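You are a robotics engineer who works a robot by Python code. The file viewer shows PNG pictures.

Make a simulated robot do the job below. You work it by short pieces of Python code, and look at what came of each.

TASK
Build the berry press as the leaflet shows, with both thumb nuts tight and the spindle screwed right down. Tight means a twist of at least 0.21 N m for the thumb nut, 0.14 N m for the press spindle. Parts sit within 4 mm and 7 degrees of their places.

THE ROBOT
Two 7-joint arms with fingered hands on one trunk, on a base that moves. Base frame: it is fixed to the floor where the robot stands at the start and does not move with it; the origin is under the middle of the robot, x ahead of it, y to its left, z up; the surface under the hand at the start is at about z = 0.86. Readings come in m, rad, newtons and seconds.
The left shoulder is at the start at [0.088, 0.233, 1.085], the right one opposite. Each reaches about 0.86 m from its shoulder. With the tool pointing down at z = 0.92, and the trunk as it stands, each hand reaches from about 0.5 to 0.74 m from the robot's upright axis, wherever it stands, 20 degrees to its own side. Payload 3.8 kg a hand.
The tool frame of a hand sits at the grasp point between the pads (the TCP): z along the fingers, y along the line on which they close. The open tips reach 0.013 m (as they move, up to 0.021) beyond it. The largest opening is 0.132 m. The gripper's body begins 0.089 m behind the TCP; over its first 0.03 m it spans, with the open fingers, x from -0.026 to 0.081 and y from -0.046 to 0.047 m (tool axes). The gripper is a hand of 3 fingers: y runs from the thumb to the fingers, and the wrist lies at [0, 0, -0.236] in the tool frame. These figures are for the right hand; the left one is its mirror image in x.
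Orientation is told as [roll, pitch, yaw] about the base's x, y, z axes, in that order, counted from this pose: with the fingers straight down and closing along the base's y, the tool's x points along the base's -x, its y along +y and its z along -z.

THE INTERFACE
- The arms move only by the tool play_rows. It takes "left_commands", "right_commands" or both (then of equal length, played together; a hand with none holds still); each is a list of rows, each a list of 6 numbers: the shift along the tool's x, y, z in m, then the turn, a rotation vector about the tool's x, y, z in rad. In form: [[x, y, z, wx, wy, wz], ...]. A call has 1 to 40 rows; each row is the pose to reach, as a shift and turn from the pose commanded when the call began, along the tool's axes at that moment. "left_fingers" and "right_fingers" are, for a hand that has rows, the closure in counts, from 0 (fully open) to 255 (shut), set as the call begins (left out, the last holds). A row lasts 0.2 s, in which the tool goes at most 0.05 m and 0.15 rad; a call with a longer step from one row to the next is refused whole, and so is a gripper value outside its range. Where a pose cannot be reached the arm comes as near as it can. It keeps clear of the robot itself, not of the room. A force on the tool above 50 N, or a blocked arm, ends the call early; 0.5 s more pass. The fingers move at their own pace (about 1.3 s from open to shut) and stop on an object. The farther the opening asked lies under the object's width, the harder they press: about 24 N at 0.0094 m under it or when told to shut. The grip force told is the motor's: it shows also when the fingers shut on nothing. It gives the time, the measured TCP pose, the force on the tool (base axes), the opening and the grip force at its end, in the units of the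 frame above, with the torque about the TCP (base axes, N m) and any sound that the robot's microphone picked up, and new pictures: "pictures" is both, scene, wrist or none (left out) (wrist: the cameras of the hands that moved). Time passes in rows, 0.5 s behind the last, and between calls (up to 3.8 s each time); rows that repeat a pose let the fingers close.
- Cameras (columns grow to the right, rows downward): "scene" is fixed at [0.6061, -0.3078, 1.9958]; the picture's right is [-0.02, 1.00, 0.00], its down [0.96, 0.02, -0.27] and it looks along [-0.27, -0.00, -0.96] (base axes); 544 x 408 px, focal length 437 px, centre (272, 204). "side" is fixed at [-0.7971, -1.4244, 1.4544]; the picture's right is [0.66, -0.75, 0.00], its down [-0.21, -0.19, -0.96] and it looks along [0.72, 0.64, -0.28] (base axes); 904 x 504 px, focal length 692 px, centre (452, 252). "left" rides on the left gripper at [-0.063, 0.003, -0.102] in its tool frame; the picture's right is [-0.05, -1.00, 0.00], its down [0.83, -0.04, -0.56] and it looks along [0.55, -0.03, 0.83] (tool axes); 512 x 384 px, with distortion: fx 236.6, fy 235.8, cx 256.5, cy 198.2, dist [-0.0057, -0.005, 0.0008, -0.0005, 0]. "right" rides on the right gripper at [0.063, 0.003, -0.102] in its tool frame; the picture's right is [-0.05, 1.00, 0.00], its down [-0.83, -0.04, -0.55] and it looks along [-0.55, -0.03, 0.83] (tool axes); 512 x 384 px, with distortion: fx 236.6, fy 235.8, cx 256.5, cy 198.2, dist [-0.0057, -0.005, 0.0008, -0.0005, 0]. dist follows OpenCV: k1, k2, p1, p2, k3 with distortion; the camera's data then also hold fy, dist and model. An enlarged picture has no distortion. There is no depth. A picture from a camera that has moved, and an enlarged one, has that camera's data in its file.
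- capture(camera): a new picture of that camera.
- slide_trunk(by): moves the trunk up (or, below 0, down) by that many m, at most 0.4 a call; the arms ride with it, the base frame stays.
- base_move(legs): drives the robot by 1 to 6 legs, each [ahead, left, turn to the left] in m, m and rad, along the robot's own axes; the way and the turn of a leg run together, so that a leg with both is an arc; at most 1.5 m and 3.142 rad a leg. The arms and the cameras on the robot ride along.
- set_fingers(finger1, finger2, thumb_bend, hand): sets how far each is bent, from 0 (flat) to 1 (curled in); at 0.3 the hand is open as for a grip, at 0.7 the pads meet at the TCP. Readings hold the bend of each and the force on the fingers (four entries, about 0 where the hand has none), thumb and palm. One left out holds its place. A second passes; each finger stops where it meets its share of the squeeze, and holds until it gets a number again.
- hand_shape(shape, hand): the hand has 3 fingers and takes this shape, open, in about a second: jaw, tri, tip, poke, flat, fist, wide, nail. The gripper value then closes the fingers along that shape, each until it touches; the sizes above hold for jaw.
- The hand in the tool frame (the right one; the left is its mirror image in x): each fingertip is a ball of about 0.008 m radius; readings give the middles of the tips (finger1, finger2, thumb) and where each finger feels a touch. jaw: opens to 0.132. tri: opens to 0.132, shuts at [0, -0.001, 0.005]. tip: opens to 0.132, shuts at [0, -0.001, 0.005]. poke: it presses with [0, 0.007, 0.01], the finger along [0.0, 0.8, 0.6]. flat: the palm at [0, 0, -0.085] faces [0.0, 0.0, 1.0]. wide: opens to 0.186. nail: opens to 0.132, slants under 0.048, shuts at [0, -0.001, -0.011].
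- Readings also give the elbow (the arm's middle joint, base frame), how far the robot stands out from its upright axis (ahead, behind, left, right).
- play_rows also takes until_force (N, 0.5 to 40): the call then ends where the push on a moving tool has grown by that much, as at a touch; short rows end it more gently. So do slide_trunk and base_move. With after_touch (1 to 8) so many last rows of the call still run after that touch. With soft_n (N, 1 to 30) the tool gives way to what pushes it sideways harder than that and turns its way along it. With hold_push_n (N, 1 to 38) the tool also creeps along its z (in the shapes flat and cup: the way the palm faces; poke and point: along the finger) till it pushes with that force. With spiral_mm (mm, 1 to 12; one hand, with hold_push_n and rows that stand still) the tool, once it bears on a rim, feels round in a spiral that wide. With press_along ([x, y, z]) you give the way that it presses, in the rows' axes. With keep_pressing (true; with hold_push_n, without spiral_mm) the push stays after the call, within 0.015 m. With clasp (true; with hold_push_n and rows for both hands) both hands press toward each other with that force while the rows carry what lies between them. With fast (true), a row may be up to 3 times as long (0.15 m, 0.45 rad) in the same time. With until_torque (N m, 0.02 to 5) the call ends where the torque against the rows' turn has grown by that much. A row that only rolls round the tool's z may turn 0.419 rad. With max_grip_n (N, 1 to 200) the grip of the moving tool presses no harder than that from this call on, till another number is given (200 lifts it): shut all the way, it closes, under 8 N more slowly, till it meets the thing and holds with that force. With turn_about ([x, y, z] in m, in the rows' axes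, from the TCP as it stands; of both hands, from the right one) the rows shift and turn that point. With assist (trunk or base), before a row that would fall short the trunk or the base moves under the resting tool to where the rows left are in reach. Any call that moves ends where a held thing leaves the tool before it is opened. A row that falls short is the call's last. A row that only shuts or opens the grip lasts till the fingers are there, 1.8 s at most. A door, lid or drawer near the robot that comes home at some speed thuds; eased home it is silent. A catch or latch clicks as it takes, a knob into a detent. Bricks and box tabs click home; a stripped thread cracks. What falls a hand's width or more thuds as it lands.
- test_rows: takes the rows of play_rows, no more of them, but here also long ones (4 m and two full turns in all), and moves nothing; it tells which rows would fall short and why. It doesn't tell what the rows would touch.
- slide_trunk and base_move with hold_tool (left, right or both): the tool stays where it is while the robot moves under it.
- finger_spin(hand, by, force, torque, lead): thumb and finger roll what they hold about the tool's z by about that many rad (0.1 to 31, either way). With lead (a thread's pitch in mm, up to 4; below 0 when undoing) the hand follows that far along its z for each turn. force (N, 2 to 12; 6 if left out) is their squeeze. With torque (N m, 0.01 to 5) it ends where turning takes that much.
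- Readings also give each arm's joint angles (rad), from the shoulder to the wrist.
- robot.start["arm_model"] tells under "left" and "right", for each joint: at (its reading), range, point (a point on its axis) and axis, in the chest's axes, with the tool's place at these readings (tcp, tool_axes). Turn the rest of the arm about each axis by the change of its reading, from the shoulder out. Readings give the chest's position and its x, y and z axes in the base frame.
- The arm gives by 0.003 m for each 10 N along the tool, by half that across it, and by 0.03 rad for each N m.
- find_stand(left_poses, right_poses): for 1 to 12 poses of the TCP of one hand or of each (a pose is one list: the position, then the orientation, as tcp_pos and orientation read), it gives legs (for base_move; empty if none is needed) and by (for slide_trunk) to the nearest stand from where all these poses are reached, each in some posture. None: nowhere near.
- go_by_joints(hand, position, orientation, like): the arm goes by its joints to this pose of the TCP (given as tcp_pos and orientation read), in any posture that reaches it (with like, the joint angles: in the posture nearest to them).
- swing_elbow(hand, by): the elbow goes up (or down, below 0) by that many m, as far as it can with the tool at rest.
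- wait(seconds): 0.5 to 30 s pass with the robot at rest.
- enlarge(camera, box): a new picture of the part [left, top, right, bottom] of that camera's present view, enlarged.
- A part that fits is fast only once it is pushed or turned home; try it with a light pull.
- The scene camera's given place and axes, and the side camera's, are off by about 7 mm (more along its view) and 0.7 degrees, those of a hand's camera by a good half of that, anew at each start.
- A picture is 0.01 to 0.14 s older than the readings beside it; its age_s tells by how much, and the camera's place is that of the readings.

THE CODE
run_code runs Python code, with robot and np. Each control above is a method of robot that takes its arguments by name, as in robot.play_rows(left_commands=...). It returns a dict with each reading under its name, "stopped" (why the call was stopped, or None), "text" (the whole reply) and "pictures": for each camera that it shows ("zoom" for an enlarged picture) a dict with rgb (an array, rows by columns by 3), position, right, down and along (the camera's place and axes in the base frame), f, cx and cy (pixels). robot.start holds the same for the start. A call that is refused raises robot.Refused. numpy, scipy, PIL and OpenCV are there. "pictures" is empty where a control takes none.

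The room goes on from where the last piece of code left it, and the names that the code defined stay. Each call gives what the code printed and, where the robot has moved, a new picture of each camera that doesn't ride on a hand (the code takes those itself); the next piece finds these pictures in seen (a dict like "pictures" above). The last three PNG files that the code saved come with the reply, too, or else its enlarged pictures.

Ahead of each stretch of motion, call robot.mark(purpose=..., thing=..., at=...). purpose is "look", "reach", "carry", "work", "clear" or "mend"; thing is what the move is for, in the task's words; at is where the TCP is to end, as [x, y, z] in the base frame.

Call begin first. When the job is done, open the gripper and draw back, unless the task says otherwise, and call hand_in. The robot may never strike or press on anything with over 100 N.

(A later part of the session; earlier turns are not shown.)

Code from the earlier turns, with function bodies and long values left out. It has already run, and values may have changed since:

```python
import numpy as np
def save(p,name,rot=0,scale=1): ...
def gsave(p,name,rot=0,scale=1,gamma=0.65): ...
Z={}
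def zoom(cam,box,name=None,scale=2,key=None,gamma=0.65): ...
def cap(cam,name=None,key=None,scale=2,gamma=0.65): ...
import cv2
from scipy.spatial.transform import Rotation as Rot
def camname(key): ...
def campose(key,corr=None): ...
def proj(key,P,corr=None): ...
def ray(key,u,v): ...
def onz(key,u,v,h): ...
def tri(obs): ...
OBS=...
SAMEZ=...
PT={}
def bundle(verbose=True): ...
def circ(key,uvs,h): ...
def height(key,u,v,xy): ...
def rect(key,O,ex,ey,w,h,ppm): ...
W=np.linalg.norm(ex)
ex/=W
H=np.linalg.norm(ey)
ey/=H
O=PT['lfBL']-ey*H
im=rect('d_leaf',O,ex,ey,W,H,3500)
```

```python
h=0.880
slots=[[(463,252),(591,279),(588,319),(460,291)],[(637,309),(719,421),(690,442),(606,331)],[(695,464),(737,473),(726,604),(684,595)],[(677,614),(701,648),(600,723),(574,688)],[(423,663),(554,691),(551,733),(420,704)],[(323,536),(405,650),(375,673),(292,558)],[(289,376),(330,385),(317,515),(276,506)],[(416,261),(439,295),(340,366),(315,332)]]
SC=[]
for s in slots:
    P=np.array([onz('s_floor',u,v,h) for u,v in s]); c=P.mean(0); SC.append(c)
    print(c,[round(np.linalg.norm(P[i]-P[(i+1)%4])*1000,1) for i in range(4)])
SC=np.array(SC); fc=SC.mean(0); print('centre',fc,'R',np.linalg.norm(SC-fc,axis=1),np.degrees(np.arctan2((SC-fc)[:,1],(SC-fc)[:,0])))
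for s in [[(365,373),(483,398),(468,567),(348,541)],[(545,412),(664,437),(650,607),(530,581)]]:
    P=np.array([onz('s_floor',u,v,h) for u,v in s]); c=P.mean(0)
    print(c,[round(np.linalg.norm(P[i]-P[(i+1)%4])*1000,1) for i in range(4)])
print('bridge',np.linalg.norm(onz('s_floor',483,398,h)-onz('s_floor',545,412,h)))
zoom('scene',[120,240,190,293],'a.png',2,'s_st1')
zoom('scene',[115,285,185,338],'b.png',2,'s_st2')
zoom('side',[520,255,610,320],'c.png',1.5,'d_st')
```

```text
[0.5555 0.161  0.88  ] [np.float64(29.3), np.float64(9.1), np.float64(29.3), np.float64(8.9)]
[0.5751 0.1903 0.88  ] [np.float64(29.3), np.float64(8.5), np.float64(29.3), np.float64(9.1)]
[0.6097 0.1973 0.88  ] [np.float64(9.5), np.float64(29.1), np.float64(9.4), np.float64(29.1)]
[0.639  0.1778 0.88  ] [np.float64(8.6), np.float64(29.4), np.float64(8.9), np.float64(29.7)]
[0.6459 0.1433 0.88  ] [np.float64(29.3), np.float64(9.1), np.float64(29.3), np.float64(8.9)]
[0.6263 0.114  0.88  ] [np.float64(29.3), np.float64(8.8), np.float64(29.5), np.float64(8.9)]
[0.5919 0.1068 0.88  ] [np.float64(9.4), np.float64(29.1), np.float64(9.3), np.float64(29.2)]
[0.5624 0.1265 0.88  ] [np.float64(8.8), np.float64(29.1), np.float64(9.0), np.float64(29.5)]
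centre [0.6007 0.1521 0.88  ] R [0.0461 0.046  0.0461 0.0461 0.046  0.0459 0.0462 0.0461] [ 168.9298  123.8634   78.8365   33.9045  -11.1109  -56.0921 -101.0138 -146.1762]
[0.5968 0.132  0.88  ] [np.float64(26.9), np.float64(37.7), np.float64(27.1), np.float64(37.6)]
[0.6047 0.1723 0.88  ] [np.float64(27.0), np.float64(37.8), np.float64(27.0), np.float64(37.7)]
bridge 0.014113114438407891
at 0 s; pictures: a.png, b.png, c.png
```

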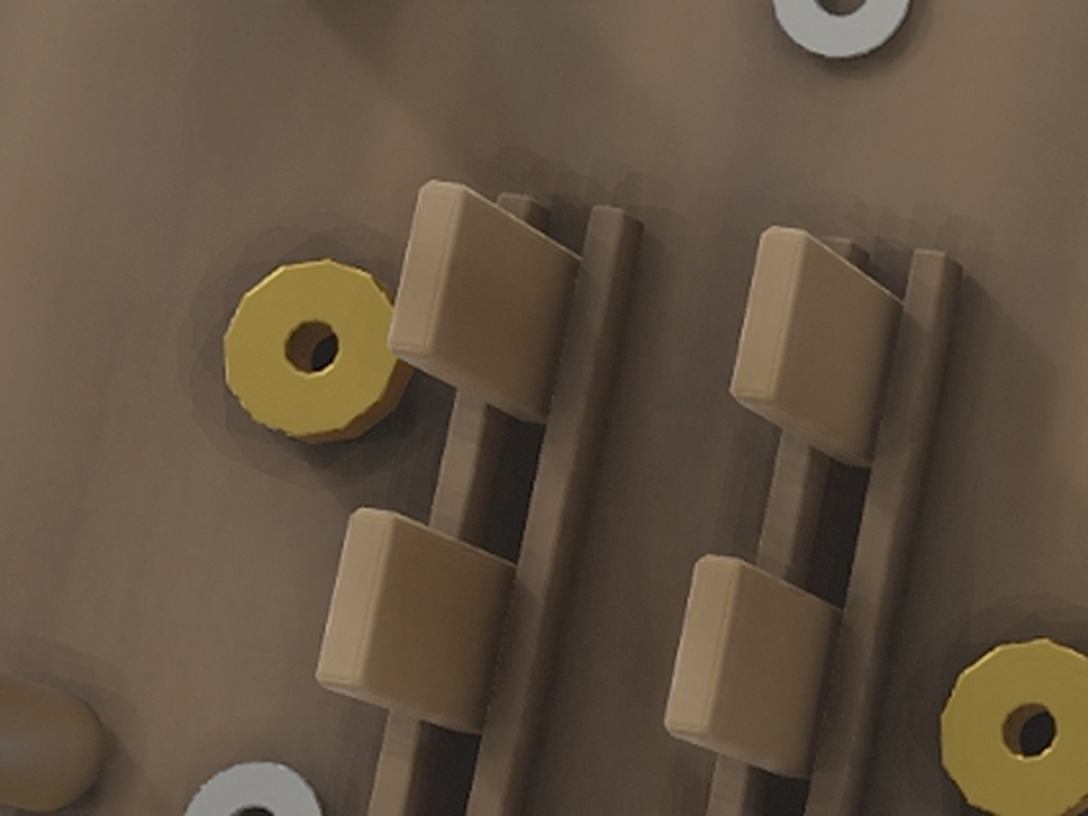

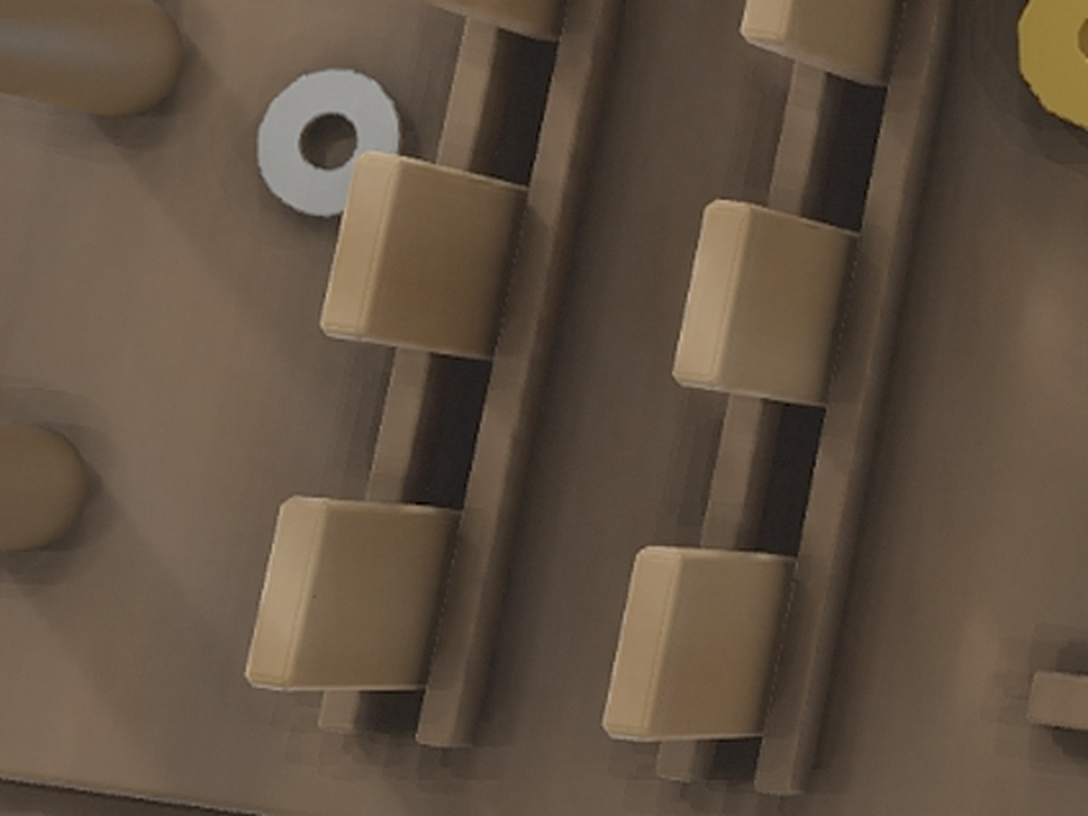

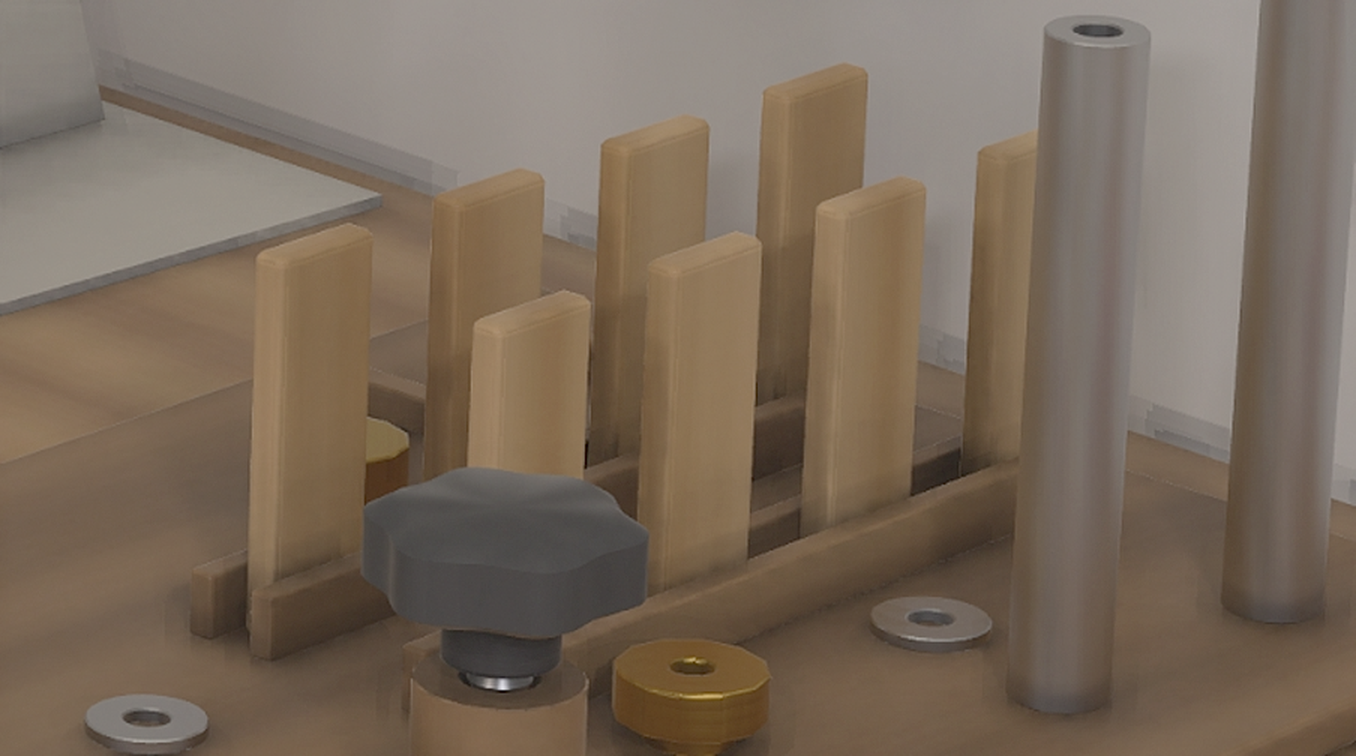

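```python
OBS.update({'A1':{'s_st1':(768.5,314),'d_st':(314,243,2)},'A2':{'s_st1':(702.5,644),'d_st':(488,187,2)},'A3':{'s_st2':(712,293),'d_st':(655,133,2)},'A4':{'s_st2':(643,643),'d_st':(815,81,2)},
'B1':{'s_st1':(427.5,267),'d_st':(531,311,2)},'B2':{'s_st1':(357,597.5),'d_st':(705,252,2)},'B3':{'s_st2':(362,244),'d_st':(871,195,2)},
'knob':{'s_ring':(211,560),'d_st':(506,516,2),'r0_board':(246,440,2)}})
SAMEZ.append(['A1','A2','A3','A4','B1','B2','B3'])
bundle(['A1','A2','A3','A4','B1','B2','B3','knob'])
PT['B4']=onz('s_st2',287.5,592,PT['B3'][2]); print(PT['B4'])
P=np.array([onz('s_st2',u,v,PT['B3'][2]) for u,v in [(706,200),(750,203),(719,387),(672,381)]]);print([round(np.linalg.norm(P[i]-P[(i+1)%4])*1000,1) for i in range(4)])
print('nut',circ('s_st1',[(224,350),(315,259),(310,437),(385,295)],0.8831),circ('s_st1',[(285,347),(312,320),(339,347),(311,375)],0.8831))
print('washer',circ('s_st2',[(257,143),(333,68),(400,135),(322,217)],0.871),circ('s_st2',[(300,141),(330,113),(357,141),(327,169)],0.871))
print('sleeve',circ('s_board',[(85,316),(122,278),(156,315),(118,352)],1.0032),circ('s_board',[(102,315),(121,297),(138,315),(119,333)],1.0032))
print('beamhole',circ('s_base',[(306,629),(319,616),(332,629),(319,642)],0.8786),circ('s_base',[(561,680),(580,661),(599,680),(580,699)],0.8786))
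print('beam',[onz('s_base',u,v,0.8786) for u,v in [(283,577),(266,666),(896,696),(884,780)]])
print('knob',[np.linalg.norm(onz('s_ring',u,v,PT['knob'][2]-0.002)-PT['knob']) for u,v in [(222,467),(132,512),(116,590),(200,655),(285,615),(305,535),(180,490),(128,548),(155,618)]])
for v in [565,635,675,690]: print('knob heights',height('d_st',503,v,PT['knob']))
print('plunger',circ('s_pan',[(80,400),(319,405),(190,524),(110,325)],0.872), height('d_pan',720,510,PT['plt']))
print('thread start',height('d_pan',1210,283,PT['pRt']))
```

```text
Traceback (most recent call last):
  File "code14", line 6, in <module>
    bundle(['A1','A2','A3','A4','B1','B2','B3','knob'])
    ~~~~~~^^^^^^^^^^^^^^^^^^^^^^^^^^^^^^^^^^^^^^^^^^^^^
  File "code9", line 65, in bundle
    x0=np.concatenate([np.concatenate([CORR[c] for c in cams])]+[PT[n] if n in PT else (KNOWN[n][0] if n in KNOWN else tri(OBS[n])) for n in names])
                                                                                                                       ~~~^^^^^^^^
  File "code9", line 35, in tri
    for k,(u,v) in obs.items():
          ^^^^^
ValueError: too many values to unpack (expected 2)
at 0 s; pictures: none, as the robot has not moved
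```

```python
S=robot.start
for k in ['robot x, y, heading','chest position','chest axes','stands out','trunk travel left (down, up)']: print(k,S[k])
C0=np.array([0.3239,-0.2552])
def fs(**k):
    try:
        r=robot.find_stand(**k); print(r['text'])
        return r
    except robot.Refused as e: print('ref',e)
r=fs(left_poses=[[0.391,0.163,0.875,0,0,-1.57],[0.324,-0.255,0.895,0,0,-1.657],[0.324,-0.255,1.09,0,0,-1.657]])
print(r.keys())
r=fs(left_poses=[[0.391,0.163,0.875,0,0,1.57],[0.324,-0.255,0.895,0,0,1.48],[0.324,-0.255,1.09,0,0,1.48]])
r=fs(left_poses=[[0.601,0.152,0.872,0,0,-0.19],[0.324,-0.255,0.895,0,0,-0.087],[0.447,-0.01,0.93,0,0,0]])
r=fs(right_poses=[[0.43,-0.585,0.94,0,0,-0.11],[0.58,-0.65,0.94,0,0,-0.11],[0.324,-0.255,0.95,0,0,-0.087],[0.58,-0.71,0.99,0,0,0],[0.315,-0.355,1.19,0,0,0],[0.333,-0.155,1.19,0,0,0],[0.252,-0.512,0.87,0,0,0]])
```

```text
robot x, y, heading [-0.0013, 0.0007, 0.004]
chest position [0.0406, -0.0003, 1.0742]
chest axes [[0.8929, 0.0, -0.4503], [0.0, 1.0, 0.0], [0.4503, 0.0, 0.8929]]
stands out [0.521, 0.28, 0.304, 0.556]
trunk travel left (down, up) [-0.375, 0.107]
legs: [[0.075, -0.075, 0.0]]
by: 0.0
dict_keys(['stopped', 'text', 'legs', 'by', 'pictures'])
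legs: [[0.075, -0.075, 0.0]]
by: 0.0
legs: [[0.0, 0.0, -0.262]]
by: 0.0
legs: [[-0.15, -0.525, 0.0], [0.0, 0.0, 1.047]]
by: 0.1
at 0 s; pictures: scene, side
```

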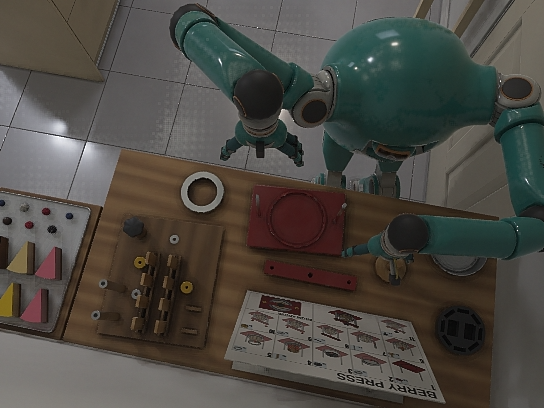

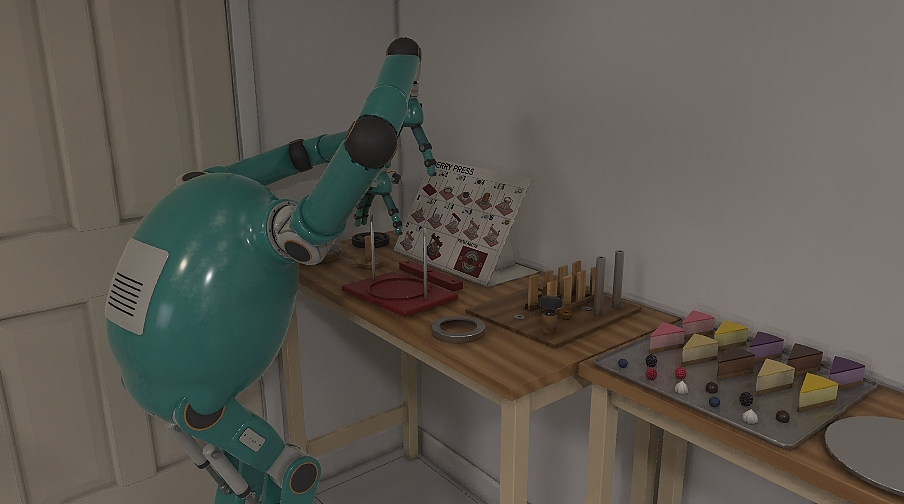

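```python
def tri(obs):
    A=np.zeros((3,3)); b=np.zeros(3)
    for k,uv in obs.items():
        p,d=ray(k,uv[0],uv[1]); M=np.eye(3)-np.outer(d,d); A+=M; b+=M@p
    return np.linalg.solve(A,b)
bundle(['A1','A2','A3','A4','B1','B2','B3','knob'])
PT['B4']=onz('s_st2',287.5,592,PT['B3'][2]); print(PT['B4'])
P=np.array([onz('s_st2',u,v,PT['B3'][2]) for u,v in [(706,200),(750,203),(719,387),(672,381)]]);print([round(np.linalg.norm(P[i]-P[(i+1)%4])*1000,1) for i in range(4)])
print('nut',circ('s_st1',[(224,350),(315,259),(310,437),(385,295)],0.8831),circ('s_st1',[(285,347),(312,320),(339,347),(311,375)],0.8831))
print('washer',circ('s_st2',[(257,143),(333,68),(400,135),(322,217)],0.871),circ('s_st2',[(300,141),(330,113),(357,141),(327,169)],0.871))
print('sleeve',circ('s_board',[(85,316),(122,278),(156,315),(118,352)],1.0032),circ('s_board',[(102,315),(121,297),(138,315),(119,333)],1.0032))
print('beamhole',circ('s_base',[(306,629),(319,616),(332,629),(319,642)],0.8786),circ('s_base',[(561,680),(580,661),(599,680),(580,699)],0.8786))
print('beam',[onz('s_base',u,v,0.8786) for u,v in [(283,577),(266,666),(896,696),(884,780)]])
print('knob',[np.linalg.norm(onz('s_ring',u,v,PT['knob'][2]-0.002)-PT['knob']) for u,v in [(222,467),(132,512),(116,590),(200,655),(285,615),(305,535),(180,490),(128,548),(155,618)]])
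for v in [565,635,675,690]: print('knob heights',height('d_st',503,v,PT['knob']))
print('plunger',circ('s_pan',[(80,400),(319,405),(190,524),(110,325)],0.872), height('d_pan',720,510,PT['plt']))
print('thread start',height('d_pan',1210,283,PT['pRt']))
```

```text
A1 [ 0.4505 -0.5679  0.9476] [2.5 2.7 2.8]
A2 [ 0.5022 -0.574   0.9476] [2.6 2.8 2.8]
A3 [ 0.5542 -0.58    0.9476] [2.7 2.9 2.8]
A4 [ 0.6061 -0.586   0.9476] [2.8 2.9 2.8]
B1 [ 0.444  -0.6225  0.9476] [2.6 2.9 2.8]
B2 [ 0.4959 -0.6285  0.9476] [2.6 2.9 2.8]
B3 [ 0.5478 -0.6346  0.9476] [2.7 3.  2.8]
knob [ 0.3665 -0.6681  0.9388] [2.6 3.  2.9]
  res knob r0_board [3.7 7.4] mm [2.7 5.3]
scene [-0.005  -0.0075 -0.0075  0.0041 -0.0031  0.0007]
side [-0.0011 -0.0002  0.0046 -0.0018  0.0022  0.0065]
left [-0.0013 -0.0008 -0.0005  0.003   0.0012 -0.0059]
right [-0.0006 -0.0002  0.0018  0.0047 -0.0045 -0.0021]
cost 15.994924750460683
[ 0.5996 -0.6407  0.9476]
[np.float64(6.8), np.float64(27.7), np.float64(7.3), np.float64(27.4)]
nut (array([ 0.4484, -0.6594]), np.float64(0.014771559532318356), array([-0.1348,  0.1969,  0.1024, -0.1678])) (array([ 0.4483, -0.6594]), np.float64(0.004567399527608059), array([-0.0477,  0.0471, -0.0459,  0.0455]))
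washer (array([ 0.5276, -0.6651]), np.float64(0.011985387929709136), array([-0.1445,  0.1474, -0.1415,  0.1352])) (array([ 0.5274, -0.6651]), np.float64(0.0046455855128107225), array([ 0.0843, -0.0858,  0.0843, -0.086 ]))
sleeve (array([ 0.5138, -0.7012]), np.float64(0.010031916646261687), array([-0.158 ,  0.1508, -0.1533,  0.1558])) (array([ 0.5138, -0.7013]), np.float64(0.004984058325786939), array([ 0.0299, -0.03  ,  0.0299, -0.0301]))
beamhole (array([ 0.4545, -0.3194]), np.float64(0.004917317388731601), array([ 0.0051, -0.0051,  0.0051, -0.0051])) (array([ 0.4719, -0.2207]), np.float64(0.007135189622272139), array([ 0.0219, -0.0219,  0.0219, -0.022 ]))
beam [array([ 0.435 , -0.3334,  0.8786]), array([ 0.4688, -0.3391,  0.8786]), array([ 0.4759, -0.1019,  0.8786]), array([ 0.5071, -0.1075,  0.8786])]
knob [np.float64(0.026959200118990202), np.float64(0.02740692097459312), np.float64(0.027161391257542352), np.float64(0.026433385457186882), np.float64(0.026295070023623766), np.float64(0.026276676418255512), np.float64(0.023026310264841948), np.float64(0.024015790199649226), np.float64(0.02157290200354566)]
knob heights [ 0.3668 -0.6685  0.9296]
knob heights [ 0.3671 -0.6689  0.916 ]
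knob heights [ 0.3672 -0.6691  0.9083]
knob heights [ 0.3673 -0.6692  0.9053]
plunger (array([ 0.4477, -0.0119]), np.float64(0.03947460485036435), array([ 0.3971,  0.1356, -0.2076, -0.3293])) [ 0.4483 -0.011   0.867 ]
thread start [ 0.3156 -0.3555  1.0308]
at 0 s; pictures: none, as the robot has not moved
```

```python
AM=robot.start['arm_model']
R0=np.diag([-1.,1,-1])
def Rtool(rpy): return Rot.from_euler('xyz',rpy).as_matrix()@R0
def Ryaw(y): return Rtool([0,0,y])
def rpy_of(R): return Rot.from_matrix(R@R0.T).as_euler('xyz')
def chest(S): return np.array(S['chest position']),np.array(S['chest axes']).T
print(chest(S))
def fk(hand,q,ch,full=False):
    m=AM[hand]; R=np.eye(3); t=np.zeros(3); pts=[];axs=[]
    for i in range(7):
        p=R@np.array(m['point'][i])+t; a=R@np.array(m['axis'][i]); a/=np.linalg.norm(a)
        pts.append(p); axs.append(a)
        d=q[i]-m['at'][i]; K=np.array([[0,-a[2],a[1]],[a[2],0,-a[0]],[-a[1],a[0],0]])
        Ri=np.eye(3)+np.sin(d)*K+(1-np.cos(d))*K@K
        R=Ri@R; t=Ri@(t-p)+p
    cp,cR=ch
    tcp=cp+cR@(R@np.array(m['tcp'])+t); Rt=cR@R@np.array(m['tool_axes']).T
    if full: return tcp,Rt,cp+np.array(pts)@cR.T,np.array(axs)@cR.T
    return tcp,Rt
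for h in ['left','right']:
    a=fk(h,S[h+'_joint angles'],chest(S),True); print(a[0],rpy_of(a[1])); print(a[2])
print([onz('s_base',*uv,0.859) for uv in [(330,2),(1088,143)]])
Z['s0']=dict(robot.start['pictures']['scene'],scale=1); Z['d0']=dict(robot.start['pictures']['side'],scale=1)
print([onz('s0',*uv,0.859) for uv in [(121,149),(62,341),(498,215),(490,400)]])
```

```text
(array([ 0.0406, -0.0003,  1.0742]), array([[ 0.8929,  0.    ,  0.4503],
       [ 0.    ,  1.    ,  0.    ],
       [-0.4503,  0.    ,  0.8929]]))
[ 0.4332 -0.0726  0.9875] [-0.0004 -0.0005 -0.0003]
[[ 0.0585  0.1736  1.0652]
 [ 0.0871  0.2331  1.0852]
 [ 0.1821  0.2367  1.1033]
 [ 0.4036  0.2162  1.1518]
 [ 0.4328  0.1248  1.1786]
 [ 0.433  -0.0725  1.2239]
 [ 0.4331 -0.0726  1.1688]]
[ 0.2761 -0.342   1.1974] [-0.0011 -0.0008 -0.0009]
[[ 0.0585 -0.1742  1.0652]
 [ 0.0782 -0.2403  1.0658]
 [ 0.0644 -0.3142  1.1266]
 [ 0.0537 -0.4765  1.2859]
 [ 0.1255 -0.4466  1.3483]
 [ 0.276  -0.3417  1.4338]
 [ 0.276  -0.3417  1.3788]]
[array([ 0.1963, -0.3195,  0.859 ]), array([ 0.2513, -0.0133,  0.859 ])]
[array([ 0.1247, -0.7524,  0.859 ]), array([ 0.6451, -0.8429,  0.859 ]), array([0.2998, 0.289 , 0.859 ]), array([0.7624, 0.2134, 0.859 ])]
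at 0 s; pictures: none, as the robot has not moved
```

```python
robot.mark(purpose='reach',thing='juice pan',at=[0.391,0.163,0.875])
S=robot.slide_trunk(by=0.10); print(S['text'])
```

```text
time: 1.8
left_tcp_pos: [0.4335, -0.0738, 1.0844]
left_orientation: [0.001, 0.002, -0.001]
left_force: [-0.1, 0.5, 0.2]
left_ft_torque: [0.01, 0.02, 0.0]
left_finger_gap: 0.132
left_gripper_force: 0.1
left_shape: jaw
left_bend: [0.3, 0.3, 0.3]
left_finger forces: [0.0, 0.0, 0.1, 0.1, 0.0, 0.0]
left_fingertips: [[-0.0122, 0.074, 0.0048], [0.0121, 0.074, 0.0052], [-0.0004, -0.0748, 0.0038]]
left_joint angles: [1.92, 0.414, -1.176, 1.346, -1.386, 1.73, -0.208]
left_elbow: [0.346, 0.2064, 1.2709]
right_tcp_pos: [0.2785, -0.3419, 1.2948]
right_orientation: [0.0, 0.004, 0.002]
right_force: [0.3, -0.3, 0.5]
right_ft_torque: [-0.05, -0.01, 0.0]
right_finger_gap: 0.1317
right_gripper_force: 0.1
right_shape: jaw
right_bend: [0.3, 0.3, 0.3]
right_finger forces: [0.0, 0.0, 0.0, 0.0, 0.0, 0.0]
right_fingertips: [[0.0126, 0.0742, 0.0048], [-0.0119, 0.0742, 0.0048], [-0.0005, -0.0753, 0.004]]
right_joint angles: [0.41, 2.559, 0.148, 1.705, -0.524, 1.775, 1.892]
right_elbow: [0.0026, -0.4188, 1.446]
trunk travel left (down, up): [-0.475, 0.007]
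robot x, y, heading: [-0.0012, 0.0007, 0.004]
stands out: [0.522, 0.28, 0.303, 0.493]
chest position: [-0.0118, 0.0006, 1.1785]
chest axes: [[0.9879, 0.0001, -0.1549], [0.0, 1.0, 0.0001], [0.1549, -0.0001, 0.9879]]
at 2 s; pictures: scene, side
```

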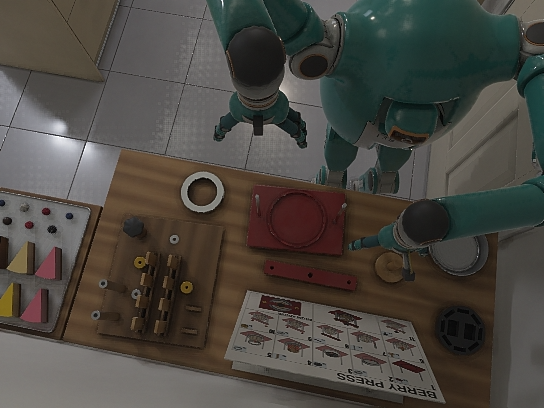

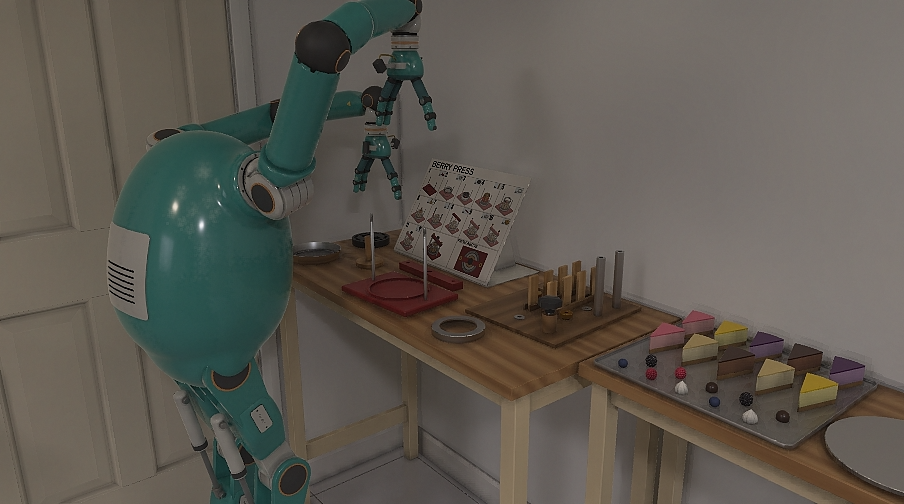

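```python
zoom('scene',[410,215,500,283],'a.png',2,'s_pan2')
zoom('side',[285,225,400,285],'b.png',1.5,'d_pan2')
cap('left','c.png','l1')
cap('right',None,'r1'); zoom('right',[225,60,405,230],'t.png',2,'r1_base'); zoom('right',[60,60,260,300],'t.png',2,'r1_board')
import os; os.remove('t.png')
gsave(Z['l1'],'c.png',0,2)
```

```text
at 2 s; pictures: a.png, b.png, c.png
```

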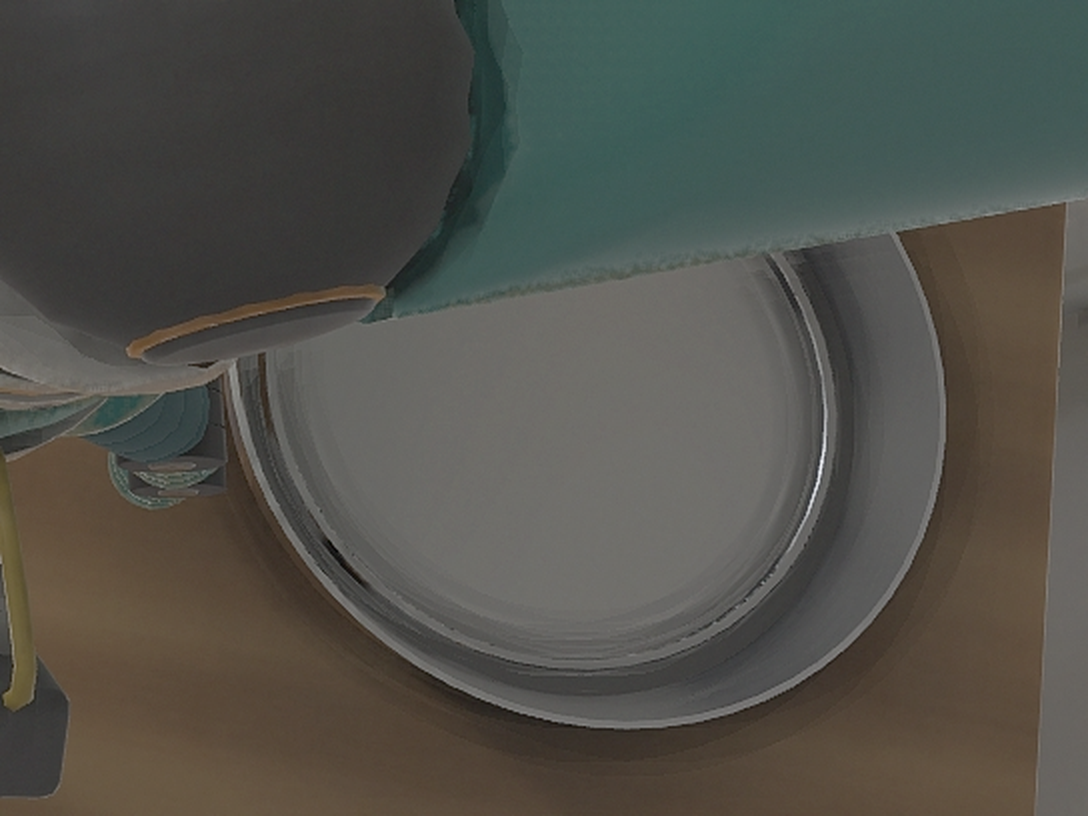

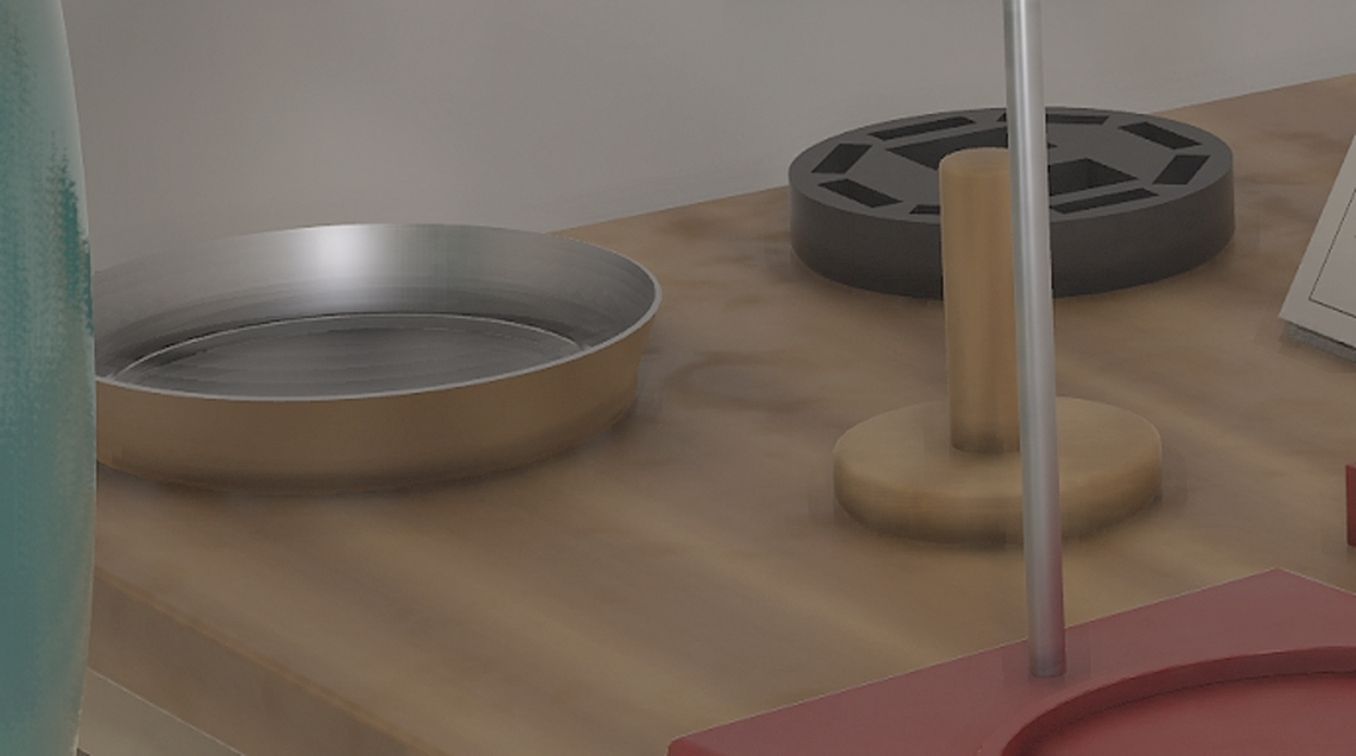

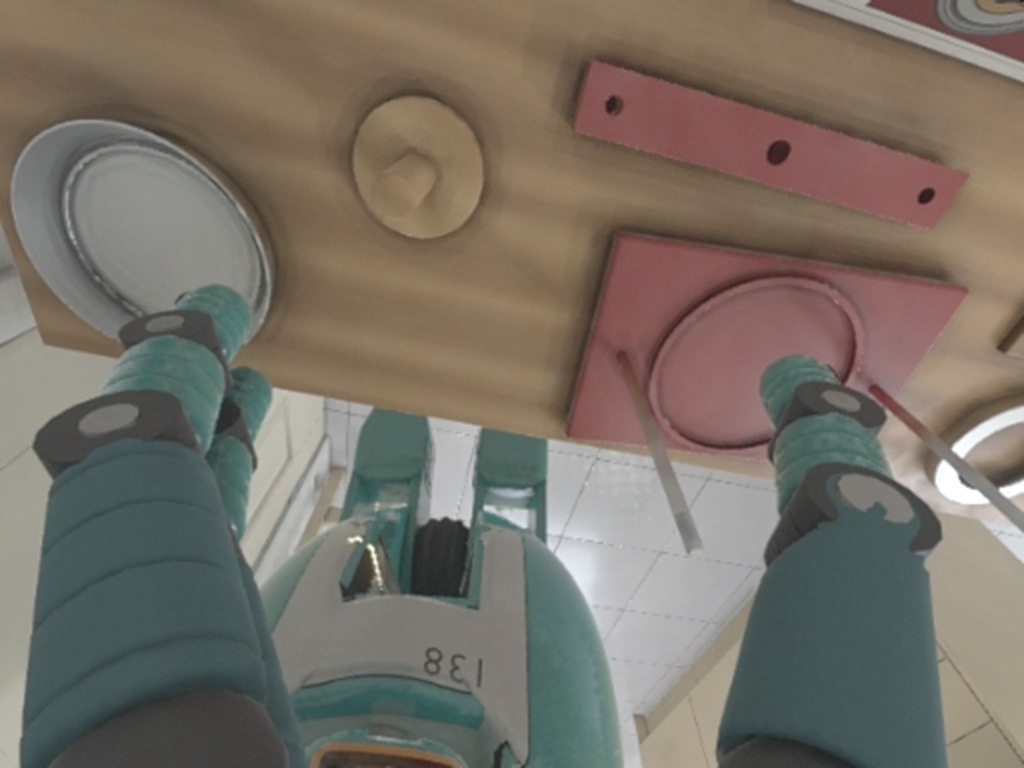

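```python
OBS['bhL']['l1']=(613,104); OBS['bhC']['l1']=(778,152); OBS['bhR']['l1']=(927,196); OBS['pLt']['l1']=(694,549,1.5); OBS['pLb']['l1']=(623,357,1.5); OBS['beam_c1']['l1']=(574,131)
bundle(['pRt','pLt','bhC'])
for h in [0.883,0.885,0.887]:
    print(h,'pan',circ('s_pan2',[(228,375),(300,557),(430,674),(630,729),(820,672),(925,530),(946,410),(897,233)],h)[:2],circ('d_pan2',[(200,238),(400,223),(600,246),(662,295),(560,363),(330,402),(120,389)],h)[:2],circ('l1',[(10,200),(30,143),(90,118),(180,150),(250,212),(274,280),(45,285),(100,333)],h)[:2])
for h in [0.863,0.865,0.867]:
    print(h,'inner ring',circ('s_pan2',[(268,370),(310,515),(420,618),(580,667),(760,585),(824,430),(770,257)],h)[:2],circ('d_pan2',[(112,377),(200,333),(380,314),(530,327),(580,347)],h)[:2])
print('pan bottom',circ('d_pan2',[(96,465),(200,488),(330,493),(500,470),(600,432),(638,395)],0.859)[:2])
print('plunger',circ('d_pan2',[(834,455),(900,407),(1161,440),(1000,500),(1100,403)],0.871)[:2],circ('l1',[(352,155),(412,96),(484,175),(424,239)],0.871)[:2], circ('d_pan2',[(939,163),(975,148),(975,178),(1008,160)],PT['plt'][2])[:2])
for h in ['left','right']:
    a=fk(h,S[h+'_joint angles'],chest(S),True); print(a[0],rpy_of(a[1])); print(a[2][[0,1,3,5]])
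```

```text
bhC [ 0.4716 -0.2195  0.8779] [2.8 2.4 3. ]
pRt [ 0.3143 -0.3546  1.0515] [2.5 2.2 2.7]
pLt [ 0.3315 -0.1545  1.0516] [2.7 2.3 2.7]
  res knob r0_board [3.6 7.4] mm [2.6 5.3]
scene [-0.0046 -0.0089 -0.0094  0.0035 -0.003  -0.0005]
side [-0.0003 -0.0003  0.0005 -0.0022  0.0013  0.0063]
left [-0.0012 -0.002  -0.001  -0.007  -0.0052 -0.0107]
right [-0.0002 -0.0009  0.0009  0.005  -0.0036 -0.0032]
cost 24.509843622029898
0.883 pan (array([0.3893, 0.1656]), np.float64(0.07745091081971871)) (array([0.3918, 0.1718]), np.float64(0.07938446740919995)) (array([0.3872, 0.1693]), np.float64(0.08094457460010539))
0.885 pan (array([0.3897, 0.1647]), np.float64(0.0773131286222418)) (array([0.3876, 0.1662]), np.float64(0.0791066802036391)) (array([0.3879, 0.1678]), np.float64(0.08041117255473944))
0.887 pan (array([0.39  , 0.1639]), np.float64(0.07717534642476287)) (array([0.3835, 0.1607]), np.float64(0.07882889299807538)) (array([0.3887, 0.1662]), np.float64(0.07987777050937458))
0.863 inner ring (array([0.3898, 0.1647]), np.float64(0.06084351200878021)) (array([0.3949, 0.1748]), np.float64(0.06030700435026206))
0.865 inner ring (array([0.3902, 0.1639]), np.float64(0.06073716559815462)) (array([0.3909, 0.1694]), np.float64(0.06010310905804819))
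0.867 inner ring (array([0.3905, 0.163 ]), np.float64(0.060630819187530875)) (array([0.3869, 0.164 ]), np.float64(0.05989921376583337))
pan bottom (array([0.3896, 0.167 ]), np.float64(0.07067240372272417))
plunger (array([ 0.4464, -0.0099]), np.float64(0.04083258568934392)) (array([ 0.4472, -0.009 ]), np.float64(0.0401682666718798)) (array([ 0.4423, -0.011 ]), np.float64(0.011193493475713811))
[ 0.4337 -0.0717  1.0846] [ 0.0019  0.0029 -0.0017]
[[ 0.008   0.1745  1.1754]
 [ 0.0309  0.2355  1.1982]
 [ 0.3457  0.2087  1.2691]
 [ 0.4343 -0.0722  1.3209]]
[ 0.2775 -0.3408  1.2952] [-0.0014  0.0045  0.001 ]
[[ 0.008  -0.1733  1.1754]
 [ 0.0162 -0.2418  1.1758]
 [ 0.002  -0.4173  1.4475]
 [ 0.2786 -0.3405  1.5316]]
at 2 s; pictures: none, as the robot has not moved
```

```python
def warp_to(keyA,keyB):
    # image of A resampled into B's pixel grid (same camera pose)
    zb=Z[keyB]; h,w=np.asarray(zb['rgb']).shape[:2]
    us,vs=np.meshgrid(np.arange(w)+.5,np.arange(h)+.5)
    p,R=campose(keyB)
    d=np.stack([(us.ravel()-zb['cx'])/zb['f'],(vs.ravel()-zb['cy'])/zb['f'],np.ones(us.size)],1)@R.T
    uv=proj(keyA,p+d)/Z[keyA]['scale']-0.5
    return cv2.remap(np.asarray(Z[keyA]['rgb']).astype(np.uint8),uv[:,0].reshape(h,w).astype(np.float32),uv[:,1].reshape(h,w).astype(np.float32),cv2.INTER_CUBIC)
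for a,b in [('l0','l0_base'),('r0','r0_base'),('r0','r0_board'),('s0','s_base'),('d0','d_base')]:
    A=cv2.cvtColor(warp_to(a,b),cv2.COLOR_RGB2GRAY).astype(np.float32); B=cv2.GaussianBlur(cv2.cvtColor(np.asarray(Z[b]['rgb']).astype(np.uint8),cv2.COLOR_RGB2GRAY).astype(np.float32),(0,0),1.2)
    M=np.eye(2,3,dtype=np.float32)
    cc,M=cv2.findTransformECC(B,A,M,cv2.MOTION_AFFINE)
    h,w=B.shape
    print(a,b,cc,M.ravel(),'centre shift raw px',(M@[w/2,h/2,1]-[w/2,h/2])*Z[a]['f']/Z[b]['f'])
gsave(Z['r1_base'],'a.png',0,2); gsave(Z['r1_board'],'b.png',0,2)
zoom('left',[270,20,512,290],'c.png',2,'l1_base')
```

```text
l0 l0_base 0.8044243152664424 [ 0.9952  0.0061 -1.2043 -0.0004  1.002  -0.3202] centre shift raw px [-0.9165 -0.0346]
r0 r0_base 0.989314196541173 [ 0.9991 -0.0013  0.7568  0.0004  0.9999 -0.1287] centre shift raw px [ 0.1189 -0.0254]
r0 r0_board 0.7502525180642663 [ 0.9773  0.0001  7.7167 -0.0102  1.0036  2.9533] centre shift raw px [1.2791 0.6897]
s0 s_base 0.9795817050214083 [ 0.9981 -0.0008  0.8332 -0.0001  0.9982  0.1702] centre shift raw px [ 0.0466 -0.0688]
d0 d_base 0.966369210217032 [ 1.      0.0003 -0.0784  0.0001  0.9994  0.0234] centre shift raw px [ 0.0018 -0.0225]
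at 2 s; pictures: a.png, b.png, c.png
```

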